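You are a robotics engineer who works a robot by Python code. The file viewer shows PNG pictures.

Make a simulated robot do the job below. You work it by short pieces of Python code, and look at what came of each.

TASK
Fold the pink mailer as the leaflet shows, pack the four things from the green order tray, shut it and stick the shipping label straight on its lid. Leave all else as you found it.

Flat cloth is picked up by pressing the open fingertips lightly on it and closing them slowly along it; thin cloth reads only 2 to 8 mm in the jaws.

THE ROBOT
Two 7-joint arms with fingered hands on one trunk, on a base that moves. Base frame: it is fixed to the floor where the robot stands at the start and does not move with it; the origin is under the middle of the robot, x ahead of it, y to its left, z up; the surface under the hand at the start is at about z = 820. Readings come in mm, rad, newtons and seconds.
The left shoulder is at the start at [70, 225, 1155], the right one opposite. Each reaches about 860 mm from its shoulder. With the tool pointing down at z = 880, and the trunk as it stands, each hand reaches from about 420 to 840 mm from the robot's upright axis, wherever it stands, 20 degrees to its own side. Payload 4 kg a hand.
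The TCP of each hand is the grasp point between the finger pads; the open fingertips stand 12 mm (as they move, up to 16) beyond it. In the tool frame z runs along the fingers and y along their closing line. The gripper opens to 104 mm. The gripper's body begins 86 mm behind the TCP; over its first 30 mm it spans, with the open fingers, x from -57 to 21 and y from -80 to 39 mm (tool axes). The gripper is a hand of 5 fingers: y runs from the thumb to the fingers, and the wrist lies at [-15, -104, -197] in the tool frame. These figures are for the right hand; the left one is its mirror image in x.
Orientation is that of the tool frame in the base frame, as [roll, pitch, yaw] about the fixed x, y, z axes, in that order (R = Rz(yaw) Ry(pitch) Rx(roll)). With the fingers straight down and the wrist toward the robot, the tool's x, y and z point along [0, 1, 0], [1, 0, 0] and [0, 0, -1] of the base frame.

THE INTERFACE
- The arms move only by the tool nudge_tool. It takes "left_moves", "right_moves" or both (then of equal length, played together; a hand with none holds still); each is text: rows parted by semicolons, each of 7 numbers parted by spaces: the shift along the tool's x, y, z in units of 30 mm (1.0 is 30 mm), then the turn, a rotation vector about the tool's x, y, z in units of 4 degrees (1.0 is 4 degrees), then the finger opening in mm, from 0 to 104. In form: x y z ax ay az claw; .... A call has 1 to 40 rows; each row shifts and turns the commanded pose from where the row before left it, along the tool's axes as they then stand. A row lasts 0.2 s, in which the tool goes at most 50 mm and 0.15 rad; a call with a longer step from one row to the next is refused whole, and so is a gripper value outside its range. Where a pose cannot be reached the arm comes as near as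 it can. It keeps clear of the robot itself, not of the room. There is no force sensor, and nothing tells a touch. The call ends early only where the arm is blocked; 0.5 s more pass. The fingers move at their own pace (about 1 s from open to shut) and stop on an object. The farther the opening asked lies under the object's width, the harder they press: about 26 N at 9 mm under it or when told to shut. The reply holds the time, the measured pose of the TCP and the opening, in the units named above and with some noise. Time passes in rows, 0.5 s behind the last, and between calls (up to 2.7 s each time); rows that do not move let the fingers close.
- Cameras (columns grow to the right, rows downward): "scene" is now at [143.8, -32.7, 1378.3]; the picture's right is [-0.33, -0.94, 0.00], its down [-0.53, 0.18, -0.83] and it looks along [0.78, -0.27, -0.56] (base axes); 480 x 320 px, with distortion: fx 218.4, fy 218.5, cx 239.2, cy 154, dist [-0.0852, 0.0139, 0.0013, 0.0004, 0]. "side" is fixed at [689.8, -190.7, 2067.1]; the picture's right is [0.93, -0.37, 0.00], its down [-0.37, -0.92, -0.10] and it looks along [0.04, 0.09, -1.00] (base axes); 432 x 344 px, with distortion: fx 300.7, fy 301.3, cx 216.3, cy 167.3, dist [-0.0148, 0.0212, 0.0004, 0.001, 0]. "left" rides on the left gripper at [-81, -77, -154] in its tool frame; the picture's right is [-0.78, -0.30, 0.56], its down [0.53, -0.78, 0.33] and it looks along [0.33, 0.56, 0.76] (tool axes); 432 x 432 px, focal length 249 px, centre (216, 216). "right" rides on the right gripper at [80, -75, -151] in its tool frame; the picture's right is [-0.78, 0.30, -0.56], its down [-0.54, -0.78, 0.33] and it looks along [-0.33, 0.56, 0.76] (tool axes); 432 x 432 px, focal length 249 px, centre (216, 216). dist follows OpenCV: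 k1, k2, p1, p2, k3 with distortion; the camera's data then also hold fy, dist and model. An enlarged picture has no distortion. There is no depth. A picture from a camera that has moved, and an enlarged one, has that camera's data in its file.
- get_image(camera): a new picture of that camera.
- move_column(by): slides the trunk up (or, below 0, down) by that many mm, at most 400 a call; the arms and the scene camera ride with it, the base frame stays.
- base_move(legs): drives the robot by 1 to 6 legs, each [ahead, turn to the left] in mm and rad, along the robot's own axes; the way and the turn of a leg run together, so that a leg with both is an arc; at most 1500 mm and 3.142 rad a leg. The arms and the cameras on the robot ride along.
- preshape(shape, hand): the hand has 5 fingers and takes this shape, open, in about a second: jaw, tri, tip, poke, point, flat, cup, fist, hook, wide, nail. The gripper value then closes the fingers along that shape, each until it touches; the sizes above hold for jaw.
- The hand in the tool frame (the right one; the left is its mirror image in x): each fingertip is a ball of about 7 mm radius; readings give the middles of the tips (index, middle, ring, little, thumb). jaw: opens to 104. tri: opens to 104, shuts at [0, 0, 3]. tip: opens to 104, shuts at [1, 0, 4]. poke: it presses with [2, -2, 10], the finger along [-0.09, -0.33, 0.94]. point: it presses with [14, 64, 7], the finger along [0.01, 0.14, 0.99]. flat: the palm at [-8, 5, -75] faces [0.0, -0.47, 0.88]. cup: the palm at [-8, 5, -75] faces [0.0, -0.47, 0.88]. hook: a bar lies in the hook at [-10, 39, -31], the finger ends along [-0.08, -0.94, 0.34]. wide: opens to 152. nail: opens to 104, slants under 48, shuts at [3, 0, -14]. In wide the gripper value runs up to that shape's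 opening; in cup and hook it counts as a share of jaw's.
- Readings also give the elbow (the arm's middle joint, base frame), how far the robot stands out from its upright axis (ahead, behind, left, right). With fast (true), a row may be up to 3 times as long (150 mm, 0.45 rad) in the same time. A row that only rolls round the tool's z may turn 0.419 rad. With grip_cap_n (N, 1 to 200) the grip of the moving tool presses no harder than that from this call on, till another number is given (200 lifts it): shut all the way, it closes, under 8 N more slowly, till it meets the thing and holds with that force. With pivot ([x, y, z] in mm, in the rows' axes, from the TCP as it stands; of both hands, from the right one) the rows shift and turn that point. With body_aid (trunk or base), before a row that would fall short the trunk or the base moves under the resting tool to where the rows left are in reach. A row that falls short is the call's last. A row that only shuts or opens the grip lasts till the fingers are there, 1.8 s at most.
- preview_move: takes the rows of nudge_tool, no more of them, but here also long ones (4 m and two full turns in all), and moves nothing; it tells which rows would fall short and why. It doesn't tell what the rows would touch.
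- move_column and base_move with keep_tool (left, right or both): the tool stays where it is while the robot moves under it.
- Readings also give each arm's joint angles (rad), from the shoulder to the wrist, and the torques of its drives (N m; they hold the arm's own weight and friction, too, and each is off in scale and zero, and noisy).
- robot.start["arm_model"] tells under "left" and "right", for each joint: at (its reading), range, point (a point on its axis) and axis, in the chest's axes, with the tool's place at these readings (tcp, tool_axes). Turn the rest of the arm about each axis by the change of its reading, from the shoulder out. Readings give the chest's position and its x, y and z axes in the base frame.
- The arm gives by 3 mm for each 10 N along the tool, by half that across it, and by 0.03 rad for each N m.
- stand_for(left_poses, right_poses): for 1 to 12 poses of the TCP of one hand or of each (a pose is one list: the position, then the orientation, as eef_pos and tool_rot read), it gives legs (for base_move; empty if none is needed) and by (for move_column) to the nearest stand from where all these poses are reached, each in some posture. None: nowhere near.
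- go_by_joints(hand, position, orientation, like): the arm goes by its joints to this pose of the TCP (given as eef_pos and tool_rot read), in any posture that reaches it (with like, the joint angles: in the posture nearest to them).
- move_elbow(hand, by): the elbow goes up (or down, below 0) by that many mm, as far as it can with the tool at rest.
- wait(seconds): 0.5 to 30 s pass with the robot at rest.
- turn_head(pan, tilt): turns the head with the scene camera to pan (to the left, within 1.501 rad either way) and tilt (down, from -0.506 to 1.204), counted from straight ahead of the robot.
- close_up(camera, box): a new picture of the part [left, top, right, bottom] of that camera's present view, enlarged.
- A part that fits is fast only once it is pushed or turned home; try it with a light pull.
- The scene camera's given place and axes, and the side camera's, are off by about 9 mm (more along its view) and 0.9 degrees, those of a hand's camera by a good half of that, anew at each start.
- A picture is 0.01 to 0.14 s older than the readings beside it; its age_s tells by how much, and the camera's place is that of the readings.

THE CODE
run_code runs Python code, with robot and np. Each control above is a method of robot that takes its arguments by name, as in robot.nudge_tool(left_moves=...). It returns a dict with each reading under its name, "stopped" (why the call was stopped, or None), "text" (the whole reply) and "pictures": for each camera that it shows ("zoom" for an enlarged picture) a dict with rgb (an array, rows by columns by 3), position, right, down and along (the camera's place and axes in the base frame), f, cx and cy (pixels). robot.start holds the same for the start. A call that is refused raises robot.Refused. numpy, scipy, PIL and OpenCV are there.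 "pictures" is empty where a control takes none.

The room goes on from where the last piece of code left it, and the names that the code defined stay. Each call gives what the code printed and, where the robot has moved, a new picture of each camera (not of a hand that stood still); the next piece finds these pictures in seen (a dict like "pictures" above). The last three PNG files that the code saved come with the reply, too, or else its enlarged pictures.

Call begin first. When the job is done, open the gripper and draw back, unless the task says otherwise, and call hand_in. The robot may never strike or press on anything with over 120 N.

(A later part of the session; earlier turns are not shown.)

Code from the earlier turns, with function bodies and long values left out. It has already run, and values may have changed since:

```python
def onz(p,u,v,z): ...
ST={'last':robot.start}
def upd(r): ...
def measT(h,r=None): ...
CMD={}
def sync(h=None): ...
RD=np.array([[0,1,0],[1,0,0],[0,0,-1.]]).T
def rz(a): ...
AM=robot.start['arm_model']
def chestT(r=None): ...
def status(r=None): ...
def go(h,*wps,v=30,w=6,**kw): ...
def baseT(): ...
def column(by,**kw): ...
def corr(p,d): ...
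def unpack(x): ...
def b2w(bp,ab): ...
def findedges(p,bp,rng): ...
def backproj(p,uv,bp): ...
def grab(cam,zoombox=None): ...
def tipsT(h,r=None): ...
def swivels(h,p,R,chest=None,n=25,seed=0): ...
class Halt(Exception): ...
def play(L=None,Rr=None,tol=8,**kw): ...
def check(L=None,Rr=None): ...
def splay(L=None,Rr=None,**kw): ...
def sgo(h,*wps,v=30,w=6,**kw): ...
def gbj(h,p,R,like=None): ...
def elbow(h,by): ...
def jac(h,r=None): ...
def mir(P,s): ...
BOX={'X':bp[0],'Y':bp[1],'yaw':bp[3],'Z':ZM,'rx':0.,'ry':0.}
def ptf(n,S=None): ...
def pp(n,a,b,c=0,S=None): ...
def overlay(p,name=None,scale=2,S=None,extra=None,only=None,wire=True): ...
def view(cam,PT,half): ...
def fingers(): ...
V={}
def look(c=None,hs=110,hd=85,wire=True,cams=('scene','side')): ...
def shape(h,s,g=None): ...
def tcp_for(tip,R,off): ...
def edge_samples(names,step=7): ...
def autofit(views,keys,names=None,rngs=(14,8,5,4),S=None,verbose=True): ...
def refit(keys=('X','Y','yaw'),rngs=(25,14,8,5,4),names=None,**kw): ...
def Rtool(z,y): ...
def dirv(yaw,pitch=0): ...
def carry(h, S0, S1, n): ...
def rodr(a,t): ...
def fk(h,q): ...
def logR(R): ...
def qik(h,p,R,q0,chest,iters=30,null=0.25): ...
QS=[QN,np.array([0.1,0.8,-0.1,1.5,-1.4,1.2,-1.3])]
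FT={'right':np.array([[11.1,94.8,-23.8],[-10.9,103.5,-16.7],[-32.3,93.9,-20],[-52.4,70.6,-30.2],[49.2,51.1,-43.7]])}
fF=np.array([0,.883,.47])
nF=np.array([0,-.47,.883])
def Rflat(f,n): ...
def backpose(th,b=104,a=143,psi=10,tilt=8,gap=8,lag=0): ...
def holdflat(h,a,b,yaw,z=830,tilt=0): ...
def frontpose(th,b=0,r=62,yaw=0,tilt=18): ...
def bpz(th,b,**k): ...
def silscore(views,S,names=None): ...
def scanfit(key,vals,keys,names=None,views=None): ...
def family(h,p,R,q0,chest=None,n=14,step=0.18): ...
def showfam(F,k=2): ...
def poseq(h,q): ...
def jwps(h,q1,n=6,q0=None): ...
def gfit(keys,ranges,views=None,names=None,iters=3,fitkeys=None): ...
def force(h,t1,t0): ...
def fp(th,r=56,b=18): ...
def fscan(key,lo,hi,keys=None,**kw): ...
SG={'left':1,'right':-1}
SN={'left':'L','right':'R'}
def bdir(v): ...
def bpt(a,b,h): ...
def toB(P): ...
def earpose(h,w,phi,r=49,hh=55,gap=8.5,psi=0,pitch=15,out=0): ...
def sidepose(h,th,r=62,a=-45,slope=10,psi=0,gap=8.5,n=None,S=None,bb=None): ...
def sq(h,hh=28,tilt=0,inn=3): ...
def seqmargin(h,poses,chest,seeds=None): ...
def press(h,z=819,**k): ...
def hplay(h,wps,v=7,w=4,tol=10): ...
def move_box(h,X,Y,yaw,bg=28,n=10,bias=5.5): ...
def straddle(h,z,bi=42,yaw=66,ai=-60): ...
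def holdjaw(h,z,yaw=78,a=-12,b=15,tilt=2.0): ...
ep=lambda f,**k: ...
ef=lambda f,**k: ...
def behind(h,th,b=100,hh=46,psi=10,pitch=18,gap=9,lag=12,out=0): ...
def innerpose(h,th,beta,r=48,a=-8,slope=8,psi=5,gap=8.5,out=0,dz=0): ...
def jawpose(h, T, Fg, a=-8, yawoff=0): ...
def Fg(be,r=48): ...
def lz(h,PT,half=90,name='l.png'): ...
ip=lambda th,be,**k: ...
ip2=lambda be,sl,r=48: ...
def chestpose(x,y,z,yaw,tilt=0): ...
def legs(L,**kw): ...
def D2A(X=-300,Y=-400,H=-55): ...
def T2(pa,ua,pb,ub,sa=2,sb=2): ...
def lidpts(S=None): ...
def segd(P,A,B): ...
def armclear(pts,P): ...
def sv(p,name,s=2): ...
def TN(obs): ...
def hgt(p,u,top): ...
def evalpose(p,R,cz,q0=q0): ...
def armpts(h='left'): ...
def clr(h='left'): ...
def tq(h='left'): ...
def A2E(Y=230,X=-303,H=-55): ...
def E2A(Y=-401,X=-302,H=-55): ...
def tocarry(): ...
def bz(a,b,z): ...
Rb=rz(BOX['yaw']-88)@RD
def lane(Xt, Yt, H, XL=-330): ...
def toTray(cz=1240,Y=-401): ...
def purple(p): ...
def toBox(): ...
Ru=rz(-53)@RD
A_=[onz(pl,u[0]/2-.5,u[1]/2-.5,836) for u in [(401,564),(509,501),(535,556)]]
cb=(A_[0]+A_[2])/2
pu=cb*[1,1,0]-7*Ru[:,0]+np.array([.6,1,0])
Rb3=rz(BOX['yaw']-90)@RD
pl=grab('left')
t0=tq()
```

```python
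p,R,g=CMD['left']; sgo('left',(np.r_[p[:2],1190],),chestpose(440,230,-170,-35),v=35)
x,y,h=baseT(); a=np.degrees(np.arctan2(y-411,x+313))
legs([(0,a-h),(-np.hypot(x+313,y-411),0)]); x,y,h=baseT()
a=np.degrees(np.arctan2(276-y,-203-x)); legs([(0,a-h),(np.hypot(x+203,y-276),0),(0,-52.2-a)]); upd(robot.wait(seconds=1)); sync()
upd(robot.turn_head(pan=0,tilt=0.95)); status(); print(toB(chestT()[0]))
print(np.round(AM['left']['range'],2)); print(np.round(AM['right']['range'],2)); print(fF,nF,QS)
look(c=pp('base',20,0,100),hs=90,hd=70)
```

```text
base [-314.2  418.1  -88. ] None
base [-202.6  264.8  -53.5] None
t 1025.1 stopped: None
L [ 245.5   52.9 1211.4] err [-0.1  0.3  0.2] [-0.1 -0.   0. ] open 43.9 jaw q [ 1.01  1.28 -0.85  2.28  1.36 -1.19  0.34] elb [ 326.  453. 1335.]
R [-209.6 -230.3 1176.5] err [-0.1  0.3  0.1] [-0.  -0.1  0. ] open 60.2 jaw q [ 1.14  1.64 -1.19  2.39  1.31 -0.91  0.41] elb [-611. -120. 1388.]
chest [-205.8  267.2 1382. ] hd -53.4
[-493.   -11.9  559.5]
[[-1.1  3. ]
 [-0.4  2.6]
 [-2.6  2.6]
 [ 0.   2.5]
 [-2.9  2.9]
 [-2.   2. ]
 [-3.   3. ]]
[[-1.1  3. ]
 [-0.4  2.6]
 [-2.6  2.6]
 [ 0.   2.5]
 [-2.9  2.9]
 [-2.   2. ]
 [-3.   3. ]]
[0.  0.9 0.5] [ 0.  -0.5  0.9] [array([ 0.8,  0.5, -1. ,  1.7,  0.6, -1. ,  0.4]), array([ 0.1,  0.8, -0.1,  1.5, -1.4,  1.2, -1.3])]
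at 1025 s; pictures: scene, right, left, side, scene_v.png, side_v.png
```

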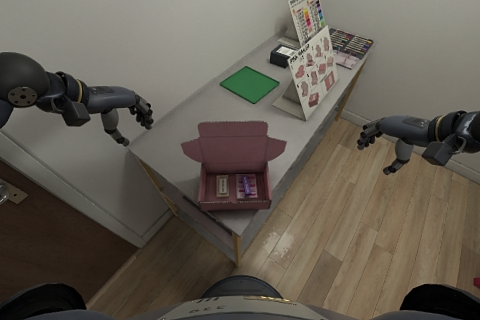

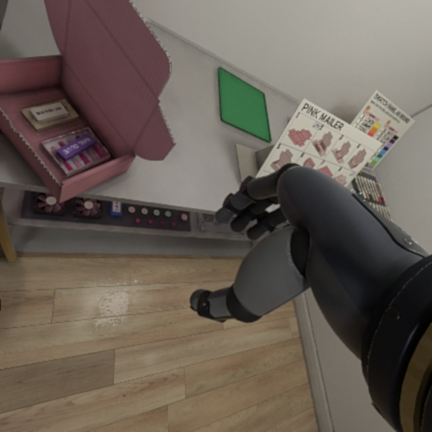

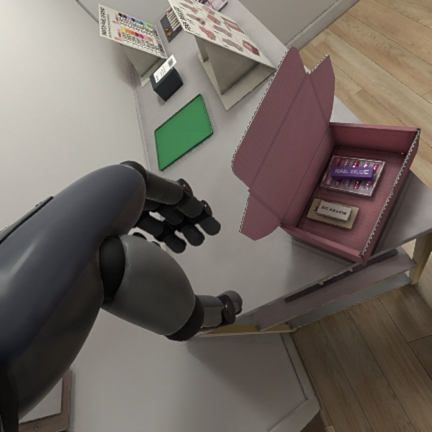

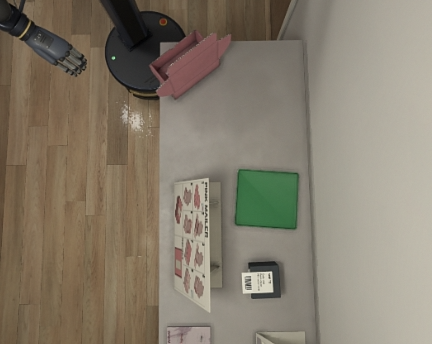

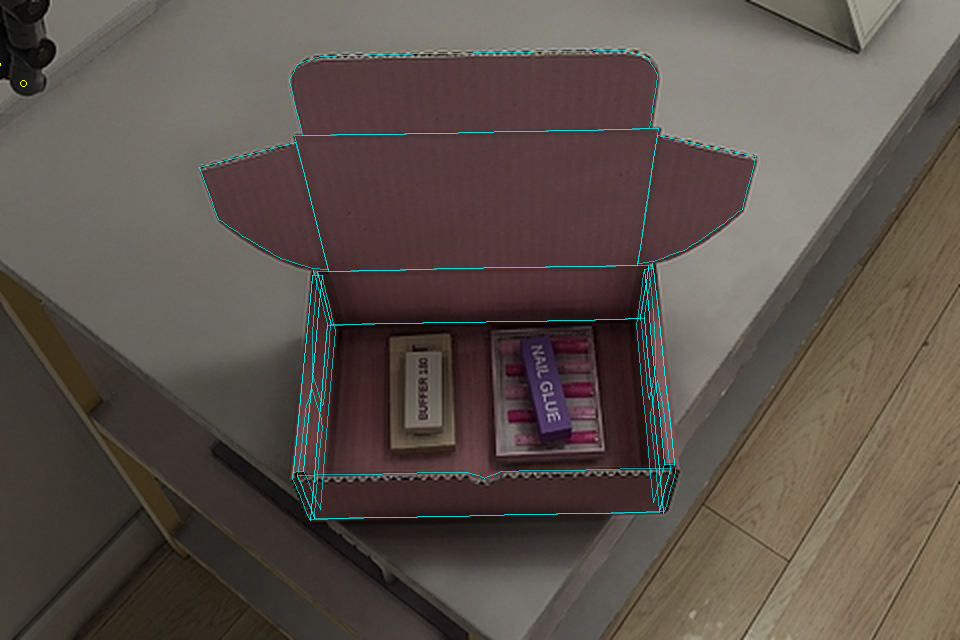

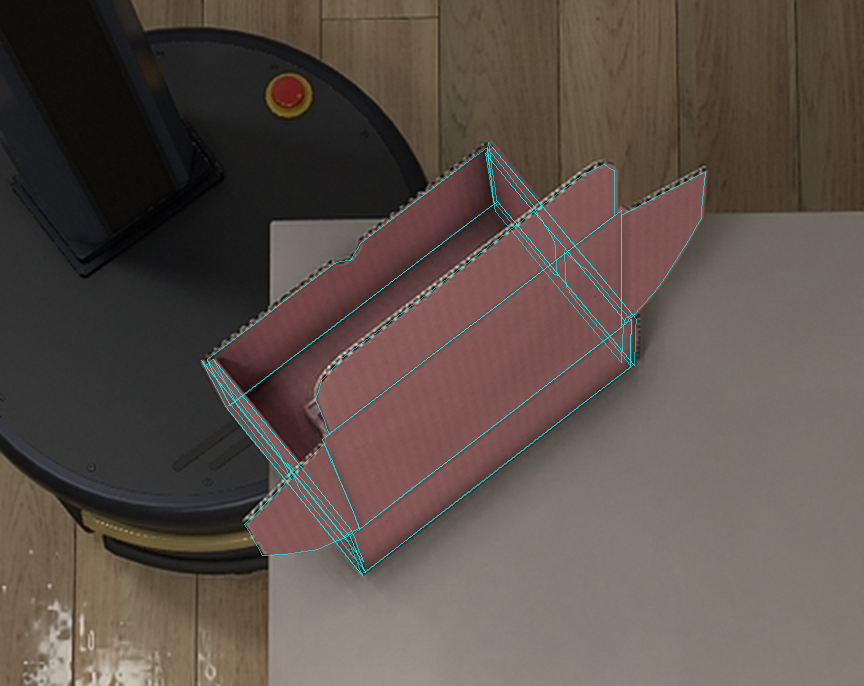

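```python
print(SG,SN)
def tophold(h,z=1050,b=86,bias=5,da=0):
    s=SG[h]; p=pp('TK',305,-s*b,0); p=p+bdir([da,0,0]); p[2]=z; return p,rz(BOX['yaw']-s*bias)@RD
def dustpose(h,th,w=52,sl=101,gap=8.5,out=0,psi=None,pitch=10):
    s=SG[h]; n='DL' if s>0 else 'DR'; S=dict(BOX); S[n]=th
    tip=pp(n,150.5+sl,s*(110+w),-gap-out,S)
    if psi is None: psi=np.interp(th,[0,30,60,90,130],[-82,-70,-55,-42,-32])
    f=dirv(BOX['yaw']+s*psi,pitch); nn=dirv(BOX['yaw']+s*(psi-90)); R=Rflat(f,nn)
    return tcp_for(tip,R,FT[h][1]),R
c,C=chestT()
print(toB(pp('DL',250,162,-8.5)),toB(pp('DL',250,162,-8.5,dict(BOX,DL=90))))
for cz in (1230,1280,1330):
    ch=(np.array([c[0],c[1],cz]),C)
    for h in ('left','right'):
        qn=np.array(ST['last'][h+'_joint angles'])
        m,qs,ms=seqmargin(h,[dustpose(h,t) for t in (0,30,60,90,125)],ch,[qn]); 
        el=[np.round(ch[0]+fk(h,q)[2][3]@C.T) for q in (qs[0],qs[-1])]
        print(cz,h,'push',np.round(ms,2),np.round(qs[0],1),np.round(qs[-1],1),el)
        m,qs,ms=seqmargin(h,[tophold(h,1150),tophold(h)],ch,[qn]); print(cz,h,'hold',np.round(ms,2),np.round(qs[-1],1),np.round(toB(ch[0]+fk(h,qs[-1])[2][3]@C.T)))
```

```text
{'left': 1, 'right': -1} {'left': 'L', 'right': 'R'}
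[ 85.4 162.  173. ] [ 24.9 118.5 172.8]
1230 left push [0.2 0.4 0.5 0.5 0.3] [ 0.9  0.7 -0.9  0.8  2.4 -1.8 -0.1] [ 0.   1.  -0.5  2.2  1.9 -0.3  0.6] [array([ 311.,  297., 1088.]), array([ 249.,  495., 1049.])]
1230 left hold [0.2 0.2] [ 1.7  0.2 -1.6  1.6  1.  -1.4  1.4] [-91. 242. 440.]
1230 right push [0.2 0.5 0.5 0.5 0.3] [ 1.   0.6 -0.9  0.8  2.4 -1.8 -0.1] [ 0.3  1.  -0.8  2.2  1.7 -0.2  0.9] [array([-354., -222., 1090.]), array([-525., -140., 1058.])]
1230 right hold [0.  0.1] [ 1.7  0.  -1.6  1.5  1.  -1.4  1.4] [ -98. -240.  439.]
1280 left push [0.1 0.5 0.5 0.6 0.4] [ 0.9  0.6 -0.9  0.7  2.4 -1.9 -0.3] [-0.1  0.9 -0.4  2.1  2.  -0.4  0.4] [array([ 301.,  275., 1127.]), array([ 216.,  494., 1063.])]
1280 left hold [0.2 0.2] [ 1.5  0.2 -1.6  1.6  0.9 -1.4  1.4] [-90. 241. 447.]
1280 right push [0.2 0.5 0.5 0.6 0.5] [ 1.   0.6 -1.   0.6  2.4 -1.8 -0.2] [ 0.1  0.9 -0.6  2.1  1.9 -0.3  0.5] [array([-330., -216., 1128.]), array([-520., -103., 1065.])]
1280 right hold [0. 0.] [ 1.5  0.  -1.6  1.5  0.9 -1.4  1.4] [ -97. -240.  447.]
1330 left push [-0.   0.4  0.5  0.6  0.6] [ 1.   0.5 -1.   0.2  2.3 -2.  -0.5] [-0.1  0.8 -0.4  1.9  2.1 -0.5  0.2] [array([ 278.,  216., 1174.]), array([ 188.,  489., 1086.])]
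1330 left hold [0.2 0.2] [ 1.4  0.2 -1.6  1.5  0.8 -1.4  1.4] [-94. 240. 453.]
1330 right push [0.  0.5 0.6 0.7 0.6] [ 1.   0.4 -1.   0.2  2.3 -2.  -0.5] [ 0.   0.8 -0.6  1.9  2.  -0.4  0.2] [array([-265., -205., 1177.]), array([-508.,  -68., 1082.])]
1330 right hold [0.1 0. ] [ 1.4  0.  -1.6  1.4  0.8 -1.3  1.4] [-101. -238.  453.]
at 1025 s; pictures: none, as the robot has not moved
```

```python
def dustpose(h,th,w=52,sl=101,gap=8.5,out=0,psi=None,pitch=10):
    s=SG[h]; n='DL' if s>0 else 'DR'; S=dict(BOX); S[n]=th
    tip=pp(n,150.5+sl,s*(110+w),-gap-out,S)
    if psi is None: psi=np.interp(th,[0,30,60,90,130],[-72,-66,-55,-42,-32])
    f=dirv(BOX['yaw']+s*psi,pitch); nn=dirv(BOX['yaw']+s*(psi-90)); R=Rflat(f,nn)
    return tcp_for(tip,R,FT[h][1]),R
column(1260-chestT()[0][2])
pD0,RD0=dustpose('left',0,out=22)
sgo('left',(bz(-60,300,1090),rz(BOX['yaw']-55)@RD),v=30)
shape('left','flat')
sgo('left',(pD0+bdir([-30,60,30]),RD0),(pD0+bdir([0,50,0]),),v=25,w=6); status()
print(toB(tipsT('left'))); print((tipsT('left')-measT('left')[0])@measT('left')[1])
ph,Rh_=tophold('right',1150)
sgo('right',(bz(-60,-200,1170),rz(BOX['yaw']+20)@RD,32),(ph,Rh_),v=30); status()
print(toB(tipsT('right')))
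look(c=pp('LID',280,110,0),hs=110,hd=70,cams=('scene',)); lz('right',pp('TK',360,86,0),110,'a.png')
```

```text
t 1034.5 stopped: None
L [ 330.6   36.6 1018.2] err [ 0.8  1.8 -2.5] [ 0.3 -0.2 -0. ] open 0.0 flat q [ 0.9   0.79 -0.92  0.74  2.51 -1.77 -0.21] elb [ 313.  317. 1121.]
R [-209.3 -230.2 1053.1] err [-0.4  0.1 -2.3] [0. 0. 0.] open 60.2 jaw q [ 1.17  1.64 -1.21  2.39  1.32 -0.91  0.4 ] elb [-612. -120. 1271.]
chest [-205.6  266.5 1259.3] hd -53.4
[[104.3 220.7 194.6]
 [107.1 214.7 169.6]
 [102.7 226.8 149.2]
 [ 94.6 254.5 132.9]
 [ 94.2 258.6 231.1]]
[[-12.4  96.2 -24.4]
 [ 11.  106.3 -20. ]
 [ 33.4  98.2 -23.8]
 [ 54.6  76.1 -36.5]
 [-41.2  57.4 -47.4]]
t 1038.5 stopped: None
L [ 331.4   36.1 1017.4] err [ 1.6  1.3 -3.3] [ 0.2 -0.1 -0. ] open 0.0 flat q [ 0.92  0.79 -0.97  0.74  2.54 -1.76 -0.22] elb [ 314.  316. 1119.]
R [ 220.3 -122.8 1149.5] err [-0.1  0.4 -0.5] [0.2 0.1 0.3] open 33.7 jaw q [ 1.59  0.02 -1.32  1.44  0.94 -1.62  1.21] elb [-136. -177. 1269.]
chest [-204.8  268.8 1259. ] hd -53.4
[[ 98.3  94.2 322.8]
 [100.   77.5 322.5]
 [102.9  61.3 327.1]
 [106.1  46.9 338.9]
 [ 52.1  84.3 324.4]]
at 1038 s; pictures: scene, right, left, side, scene_v.png, a.png
```

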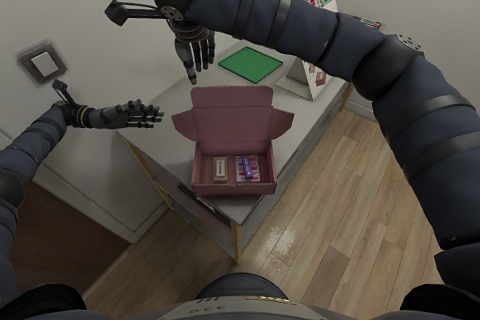

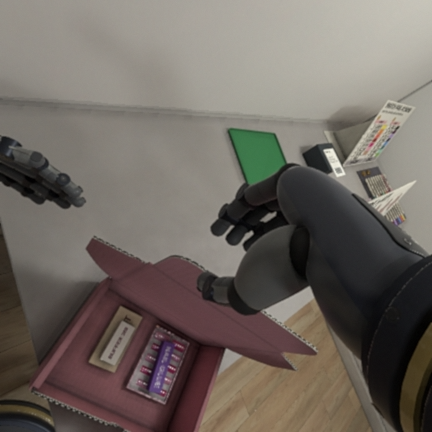

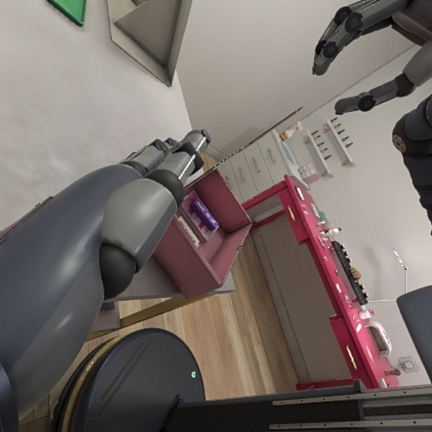

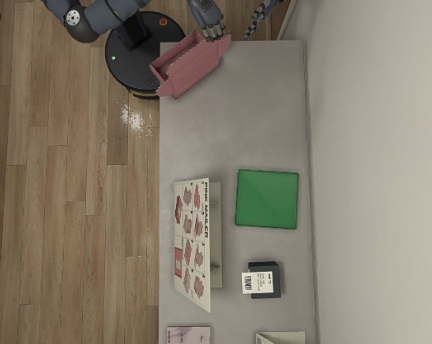

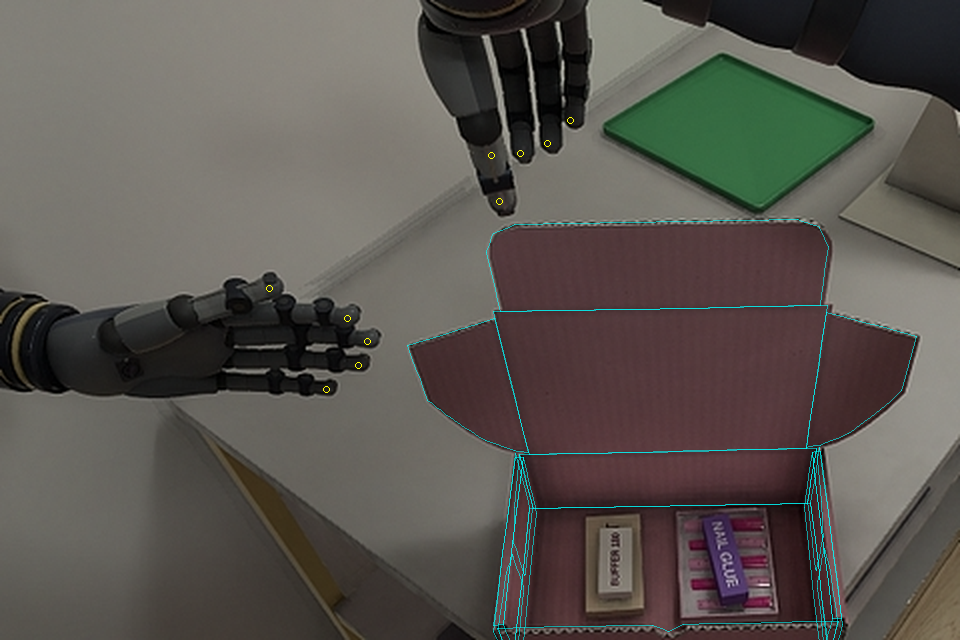

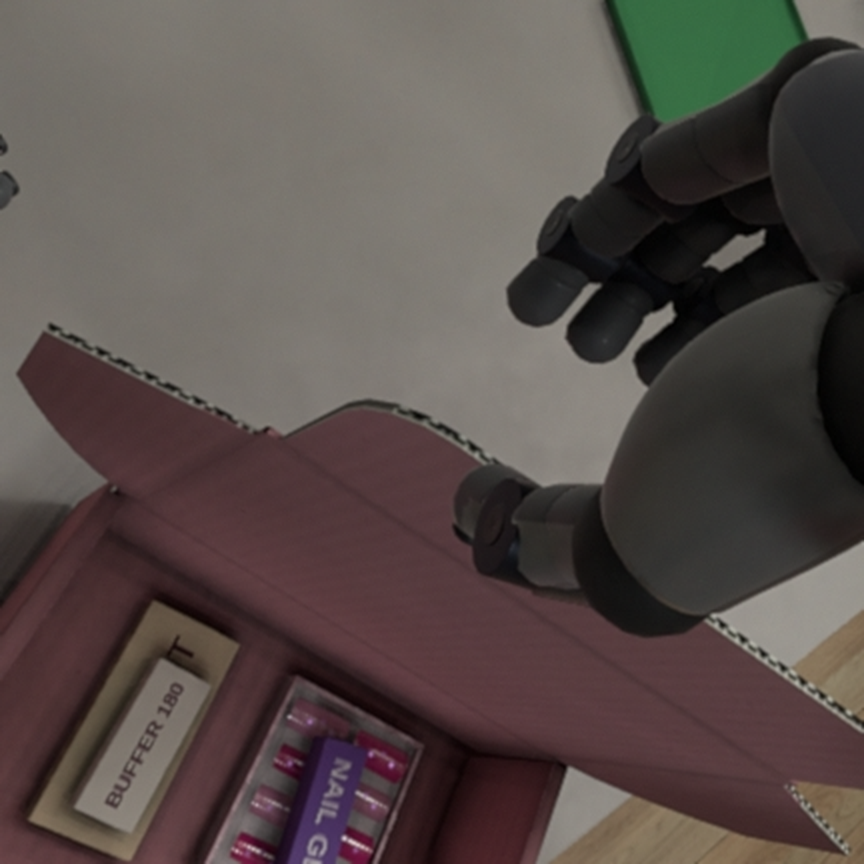

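```python
sgo('right',tophold('right',1095),v=15); t0=tq('right')
for z in (1070,1058,1052):
    sgo('right',tophold('right',z),v=6); print(z,toB(measT('right')[0]),force('right',tq('right'),t0))
go('right',(None,None,0),grip_cap_n=200); print(ST['last']['right_opening'],toB(tipsT('right')))
sgo('left',dustpose('left',0,out=16),v=12); status()
look(c=pp('LID',280,80,0),hs=110,hd=70); lz('left',pp('LID',290,110,0),110,'a.png')
```

```text
1070 [ 76.8  87.1 245.3] [-0.3 -1.1 -0.6]
1058 [ 77.8  87.  233.7] [-0.9 -1.6 -0.2]
1052 [ 77.5  87.6 228.7] [-0.  -1.6 -1. ]
0.1 [[ 81.4  90.8 224.8]
 [ 81.8  76.1 225.6]
 [ 82.5  60.  229.2]
 [ 83.4  45.4 240.6]
 [ 68.2  86.  227. ]]
t 1045.6 stopped: None
L [ 286.1    7.8 1018.5] err [-0.5 -1.1 -2.2] [ 0.2 -0.1 -0. ] open 0.0 flat q [ 0.85  0.81 -0.94  0.98  2.54 -1.59 -0.13] elb [ 314.  330. 1110.]
R [ 222.2 -123.2 1051.3] err [ 1.8  0.  -0.7] [ 0.1 -0.1  0.4] open 0.0 jaw q [ 1.45  0.04 -1.44  1.48  0.81 -1.5   1.29] elb [-142. -180. 1215.]
chest [-205.   267.8 1254.5] hd -53.4
at 1046 s; pictures: scene, right, left, side, scene_v.png, side_v.png, a.png
```

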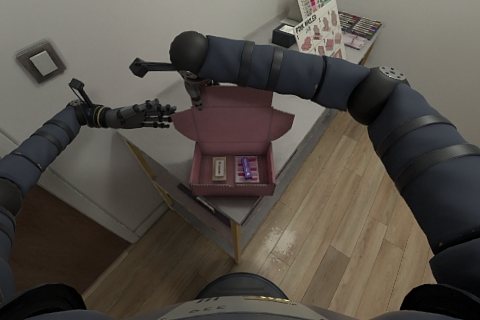

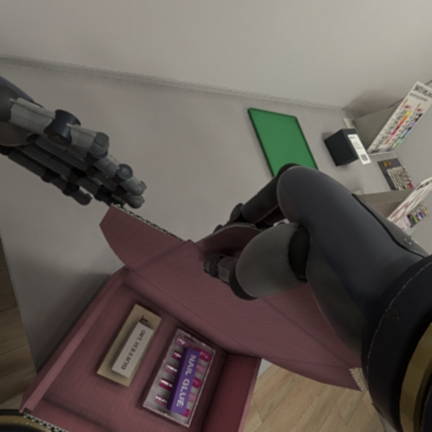

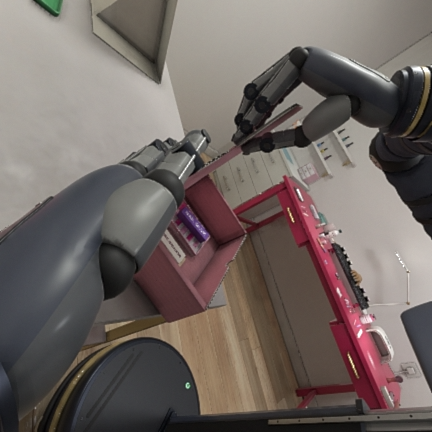

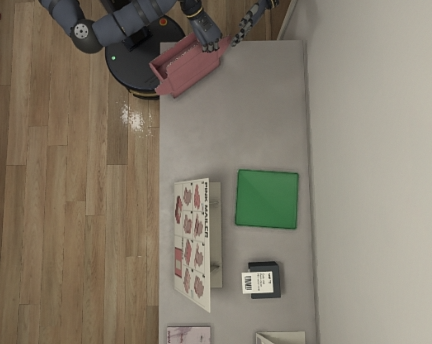

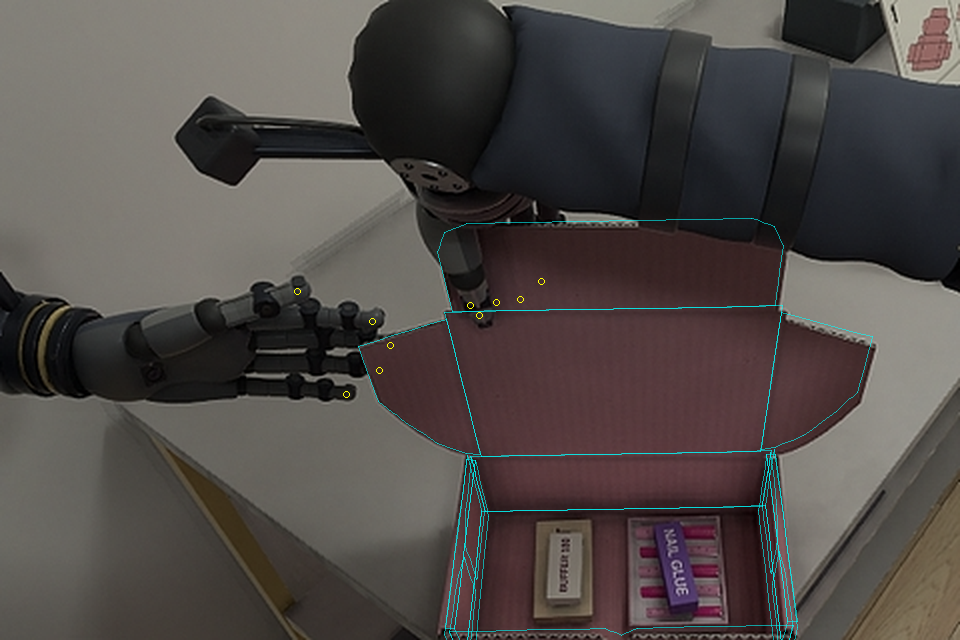

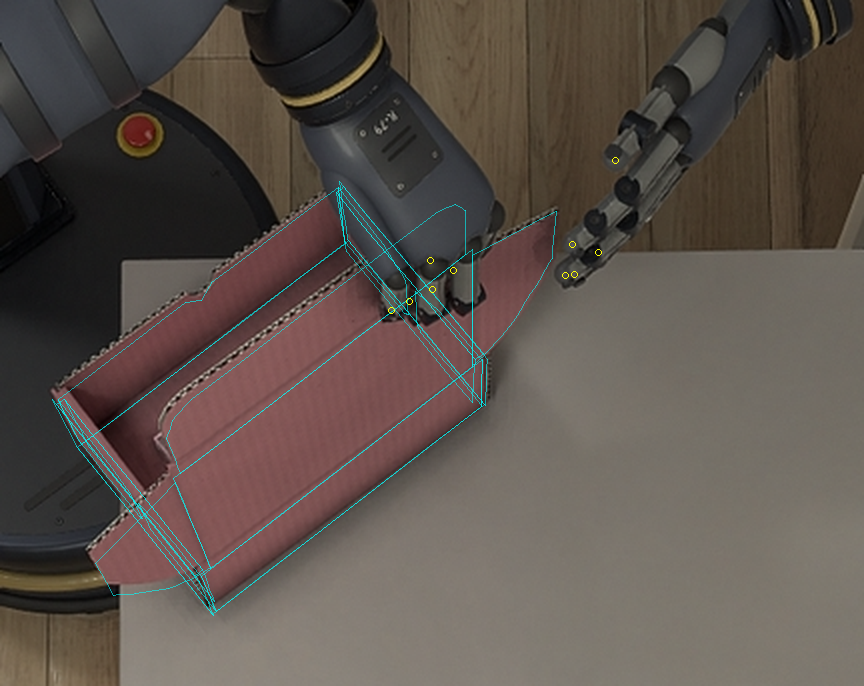

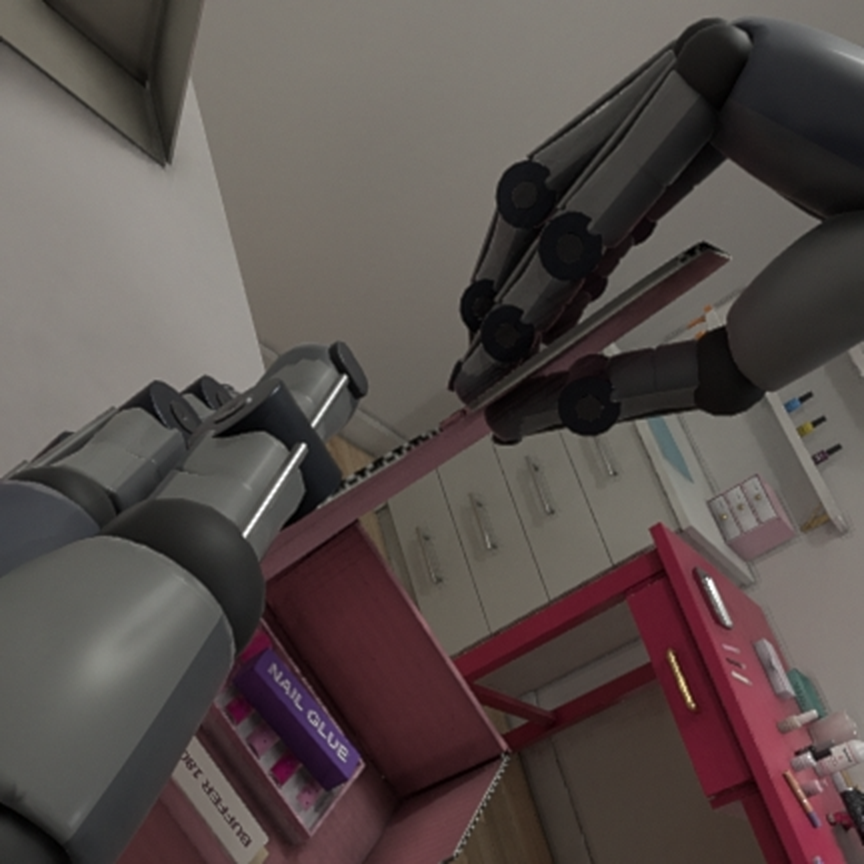

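```python
go('right',(None,None,24)); sgo('right',tophold('right',1041),v=6); go('right',(None,None,0))
t0=tq('left'); t0r=tq('right')
def sweep(h,ths,b0,b1,zh=1041,**k):
    o='right' if h=='left' else 'left'
    P=[(*dustpose(h,t,**k),CMD[h][2]) for t in ths]
    Q=[(*tophold(o,zh,bias=b),0) for b in np.linspace(b0,b1,len(ths))]
    return splay(P,Q) if h=='left' else splay(Q,P)
sgo('left',dustpose('left',0,out=6),v=6)
sweep('left',np.linspace(0,45,9),5,1); status(); print(force('left',tq('left'),t0),toB(tipsT('right')))
look(c=pp('LID',280,80,0),hs=110,hd=70); lz('right',pp('LID',250,110,30),130,'a.png')
```

```text
t 1052.6 stopped: None
L [ 225.7   42.  1019.2] err [ 0.9 -1.1 -1.2] [-0.  -0.3  0.4] open 0.0 flat q [ 0.41  1.05 -0.66  1.55  2.57 -1.15 -0.06] elb [ 293.  446. 1105.]
R [ 219.5 -121.6 1040.1] err [-1.   1.6 -0.9] [0.2 0.2 0.6] open 0.0 jaw q [ 1.43  0.03 -1.45  1.46  0.79 -1.53  1.35] elb [-138. -179. 1206.]
chest [-204.9  267.9 1254.3] hd -53.4
[ -0.7 -14.7  -0.5] [[ 79.6  92.1 213.5]
 [ 77.8  75.4 213.7]
 [ 77.9  59.3 216.2]
 [ 77.4  43.2 229.7]
 [ 66.6  86.  215.2]]
at 1053 s; pictures: scene, right, left, side, scene_v.png, side_v.png, a.png
```

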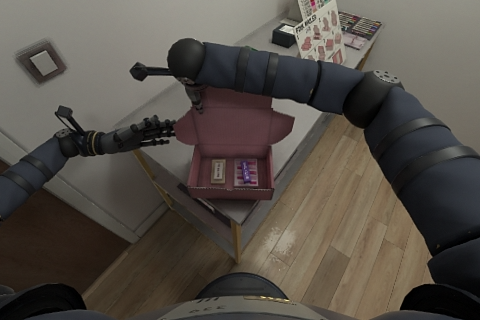

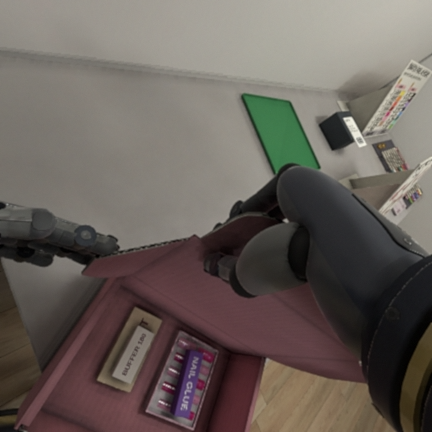

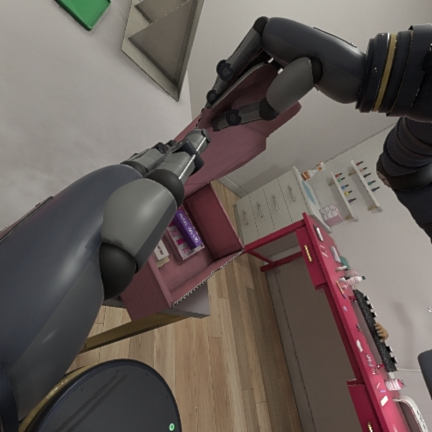

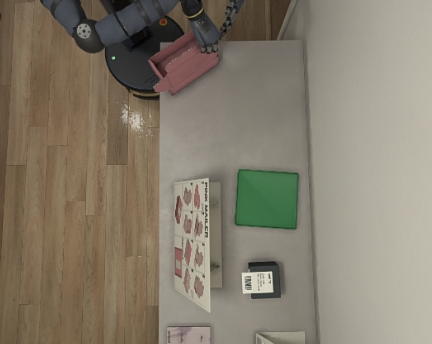

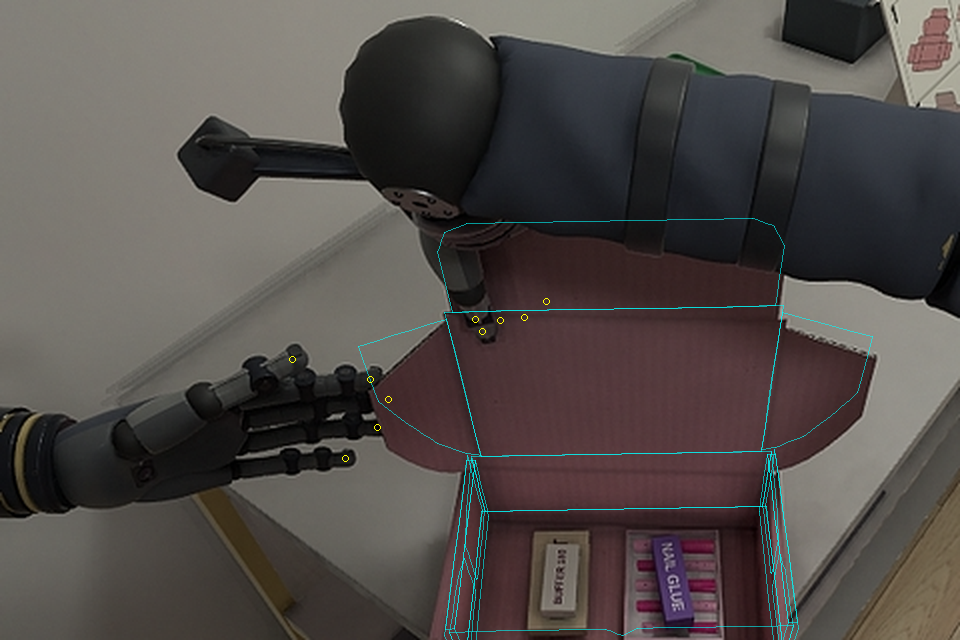

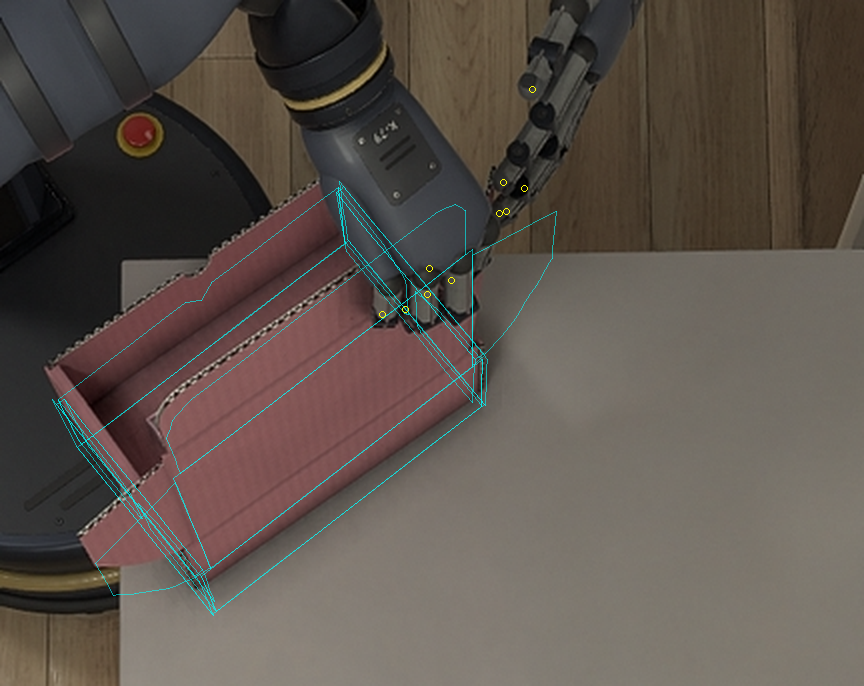

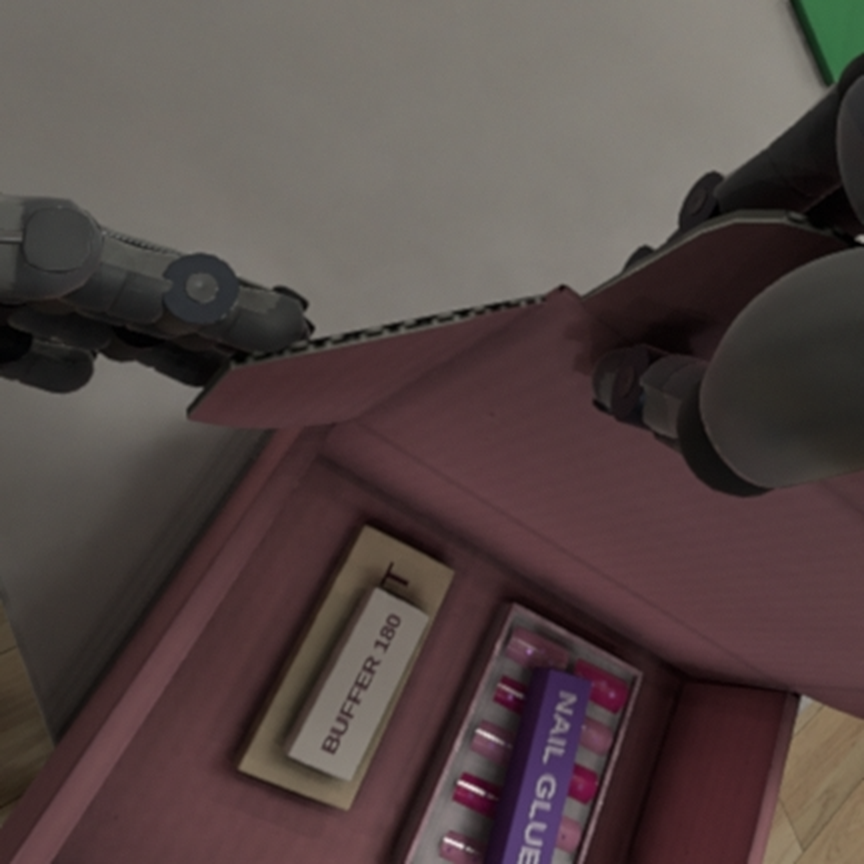

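```python
B0=dict(BOX)
BOX['DL']=47; d_=bdir([-18,0,0]); BOX['X']+=d_[0]; BOX['Y']+=d_[1]; BOX['yaw']-=2; BOX['LID']=-6
try: gfit(['X','Y','yaw','LID','TK'],[10,10,4,6,6])
except Exception as e: print(e)
print({k:round(float(BOX[k]),1) for k in ['X','Y','yaw','LID','TK','DL','DR']})
for k in ('scene','side'): overlay(V[k],k+'_v.png',extra=fingers())
```

```text
{'X': 100.6, 'Y': -100.3, 'yaw': -55.3, 'LID': -2.2, 'TK': 8.4} n [124, 170] med 0.56
{'X': 100.6, 'Y': -100.3, 'yaw': -55.3, 'LID': -2.2, 'TK': 8.4, 'DL': 47.0, 'DR': 0.0}
at 1053 s; pictures: scene_v.png, side_v.png
```

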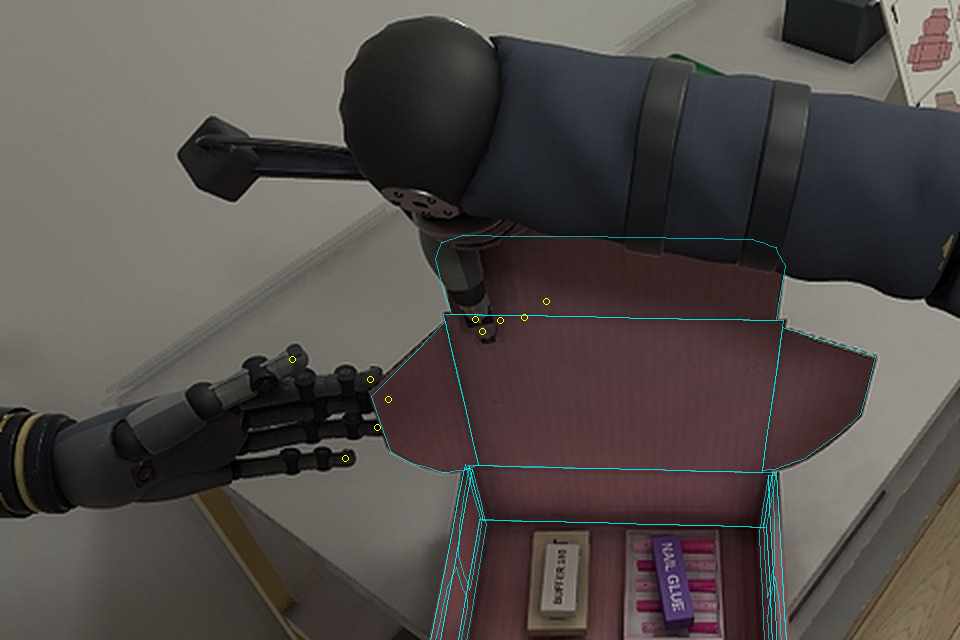

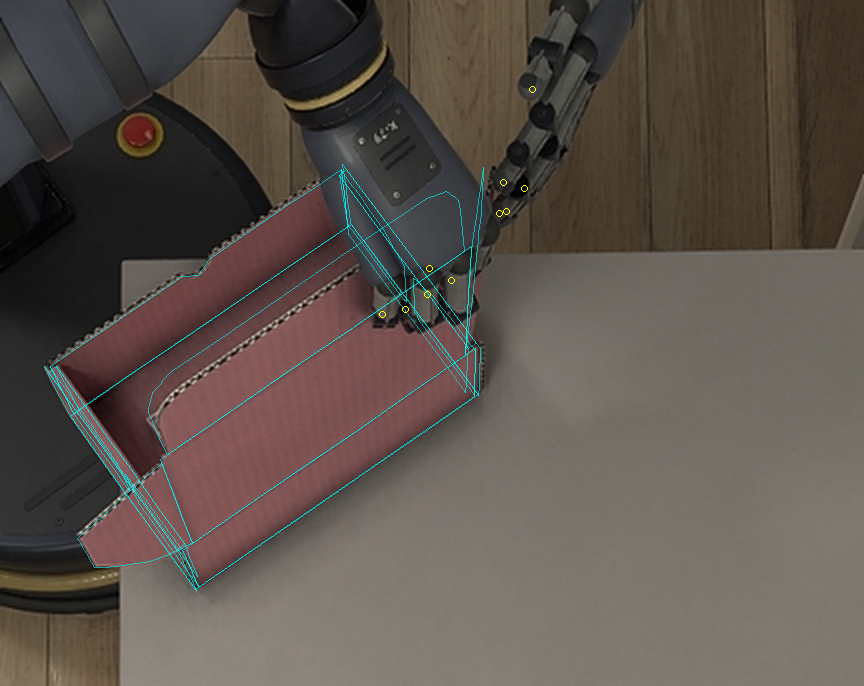

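```python
BOX['TK']=0; autofit([V['scene'],V['side']],['X','Y','yaw','LID'],rngs=(5,4))
def sweep1(h,ths,**k):
    P=[(*dustpose(h,t,**k),CMD[h][2]) for t in ths]
    return splay(P,None) if h=='left' else splay(None,P)
sweep1('left',np.linspace(48,95,10)); status(); BOX['DL']=95
look(c=pp('LID',250,60,0),hs=120,hd=70); lz('right',pp('LID',250,110,30),130,'a.png')
```

```text
{'X': 100.8, 'Y': -100.2, 'yaw': -55.4, 'LID': -2.2} n [113, 174] med 0.56
t 1055.1 stopped: None
L [ 155.1   28.  1021.3] err [ 1.5 -1.  -1.4] [-0.1 -0.2  0.4] open 95.9 flat q [ 0.02  1.1  -0.45  1.99  2.48 -0.59  0.02] elb [ 265.  502. 1099.]
R [ 219.6 -121.8 1040.5] err [-0.8  1.4 -0.5] [0.3 0.1 0.5] open 0.0 jaw q [ 1.43  0.03 -1.45  1.46  0.79 -1.53  1.35] elb [-141. -180. 1209.]
chest [-205.   267.9 1254.3] hd -53.4
at 1055 s; pictures: scene, left, side, scene_v.png, side_v.png, a.png
```

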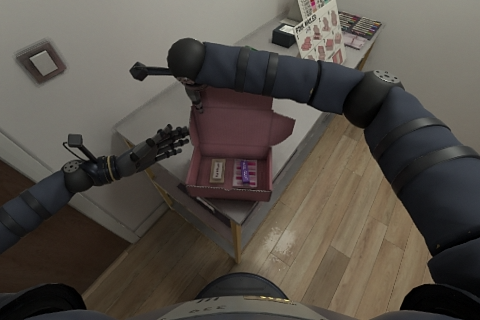

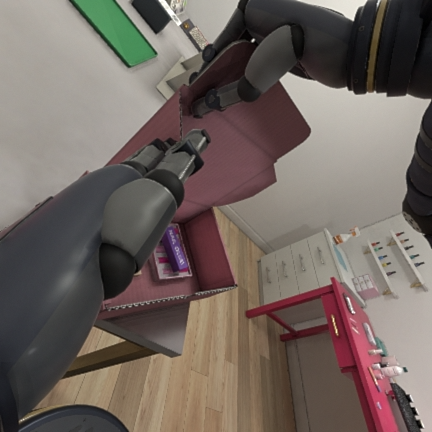

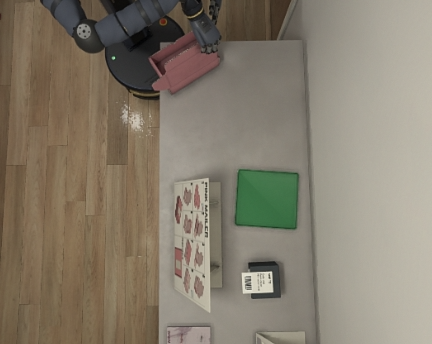

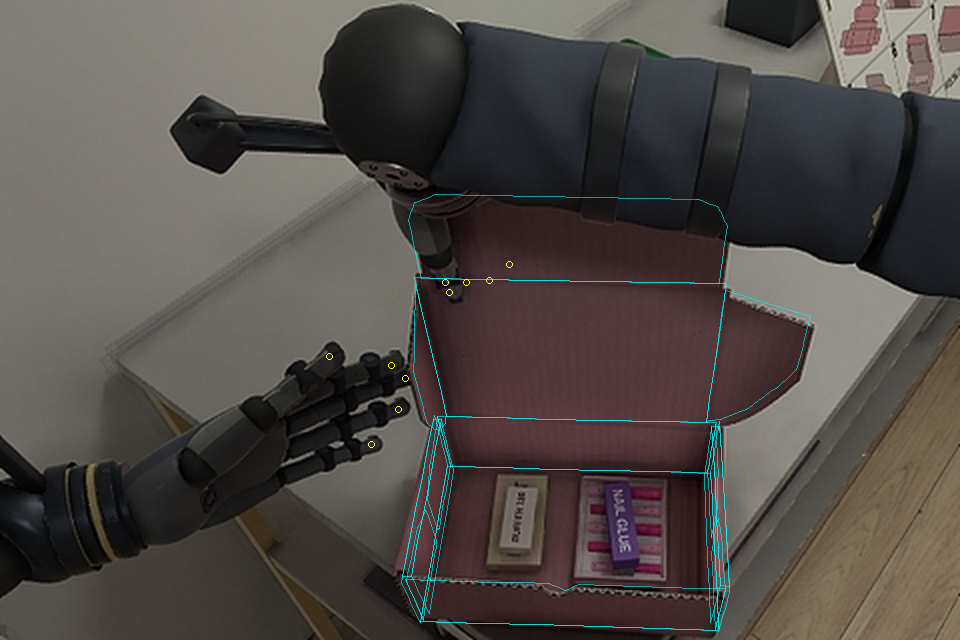

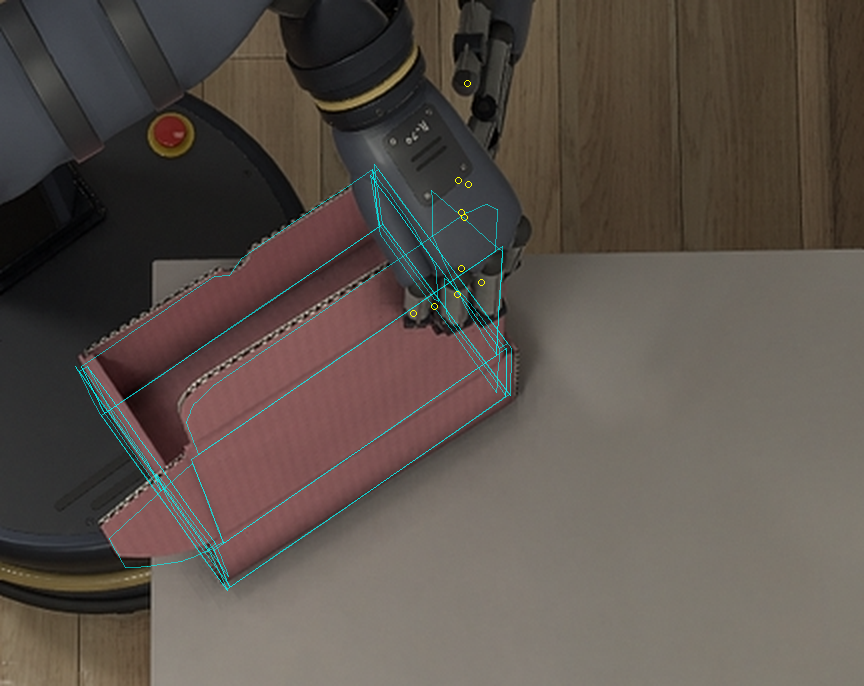

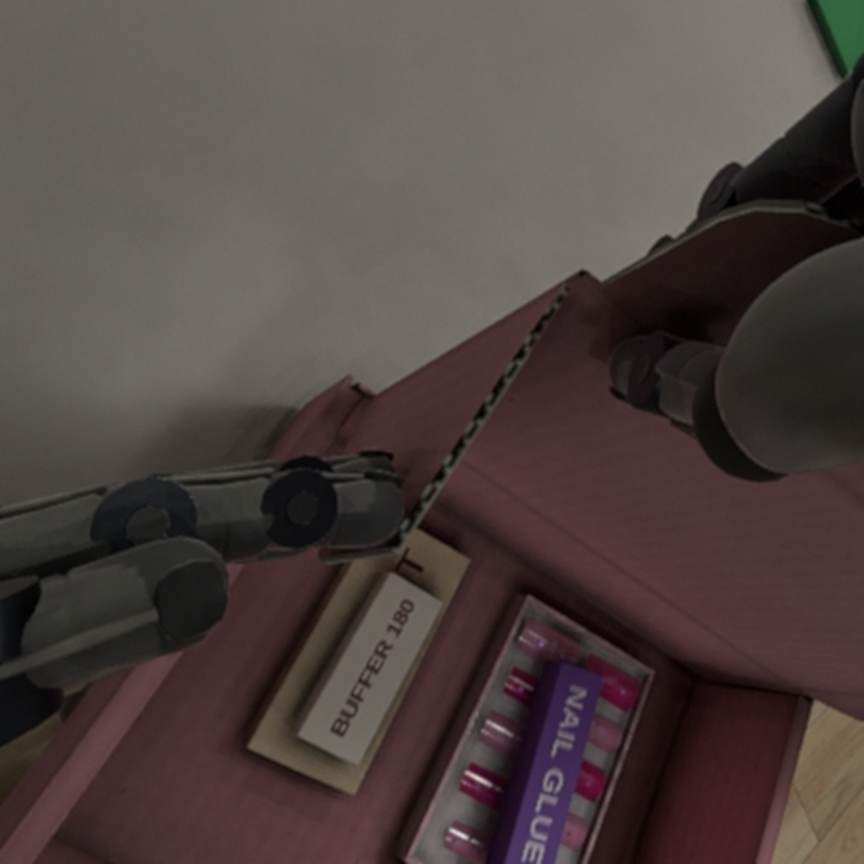

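```python
autofit([V['scene'],V['side']],['X','Y','yaw','LID'],rngs=(8,5,4))
sweep1('left',np.linspace(98,122,6),w=50); BOX['DL']=122
z1=view('right',pp('LID',250,110,30),130); overlay(z1,'a.png')
upd(robot.wait(seconds=1.5))
sweep1('left',np.linspace(115,60,8),w=50); BOX['DL']=88
look(c=pp('LID',250,60,0),hs=120,hd=70,cams=('scene',)); z2=view('right',pp('LID',250,110,30),130); overlay(z2,'b.png')
```

```text
{'X': 101.6, 'Y': -99.1, 'yaw': -57.4, 'LID': -0.5} n [171, 183] med 0.69
at 1060 s; pictures: scene, left, side, a.png, scene_v.png, b.png
```

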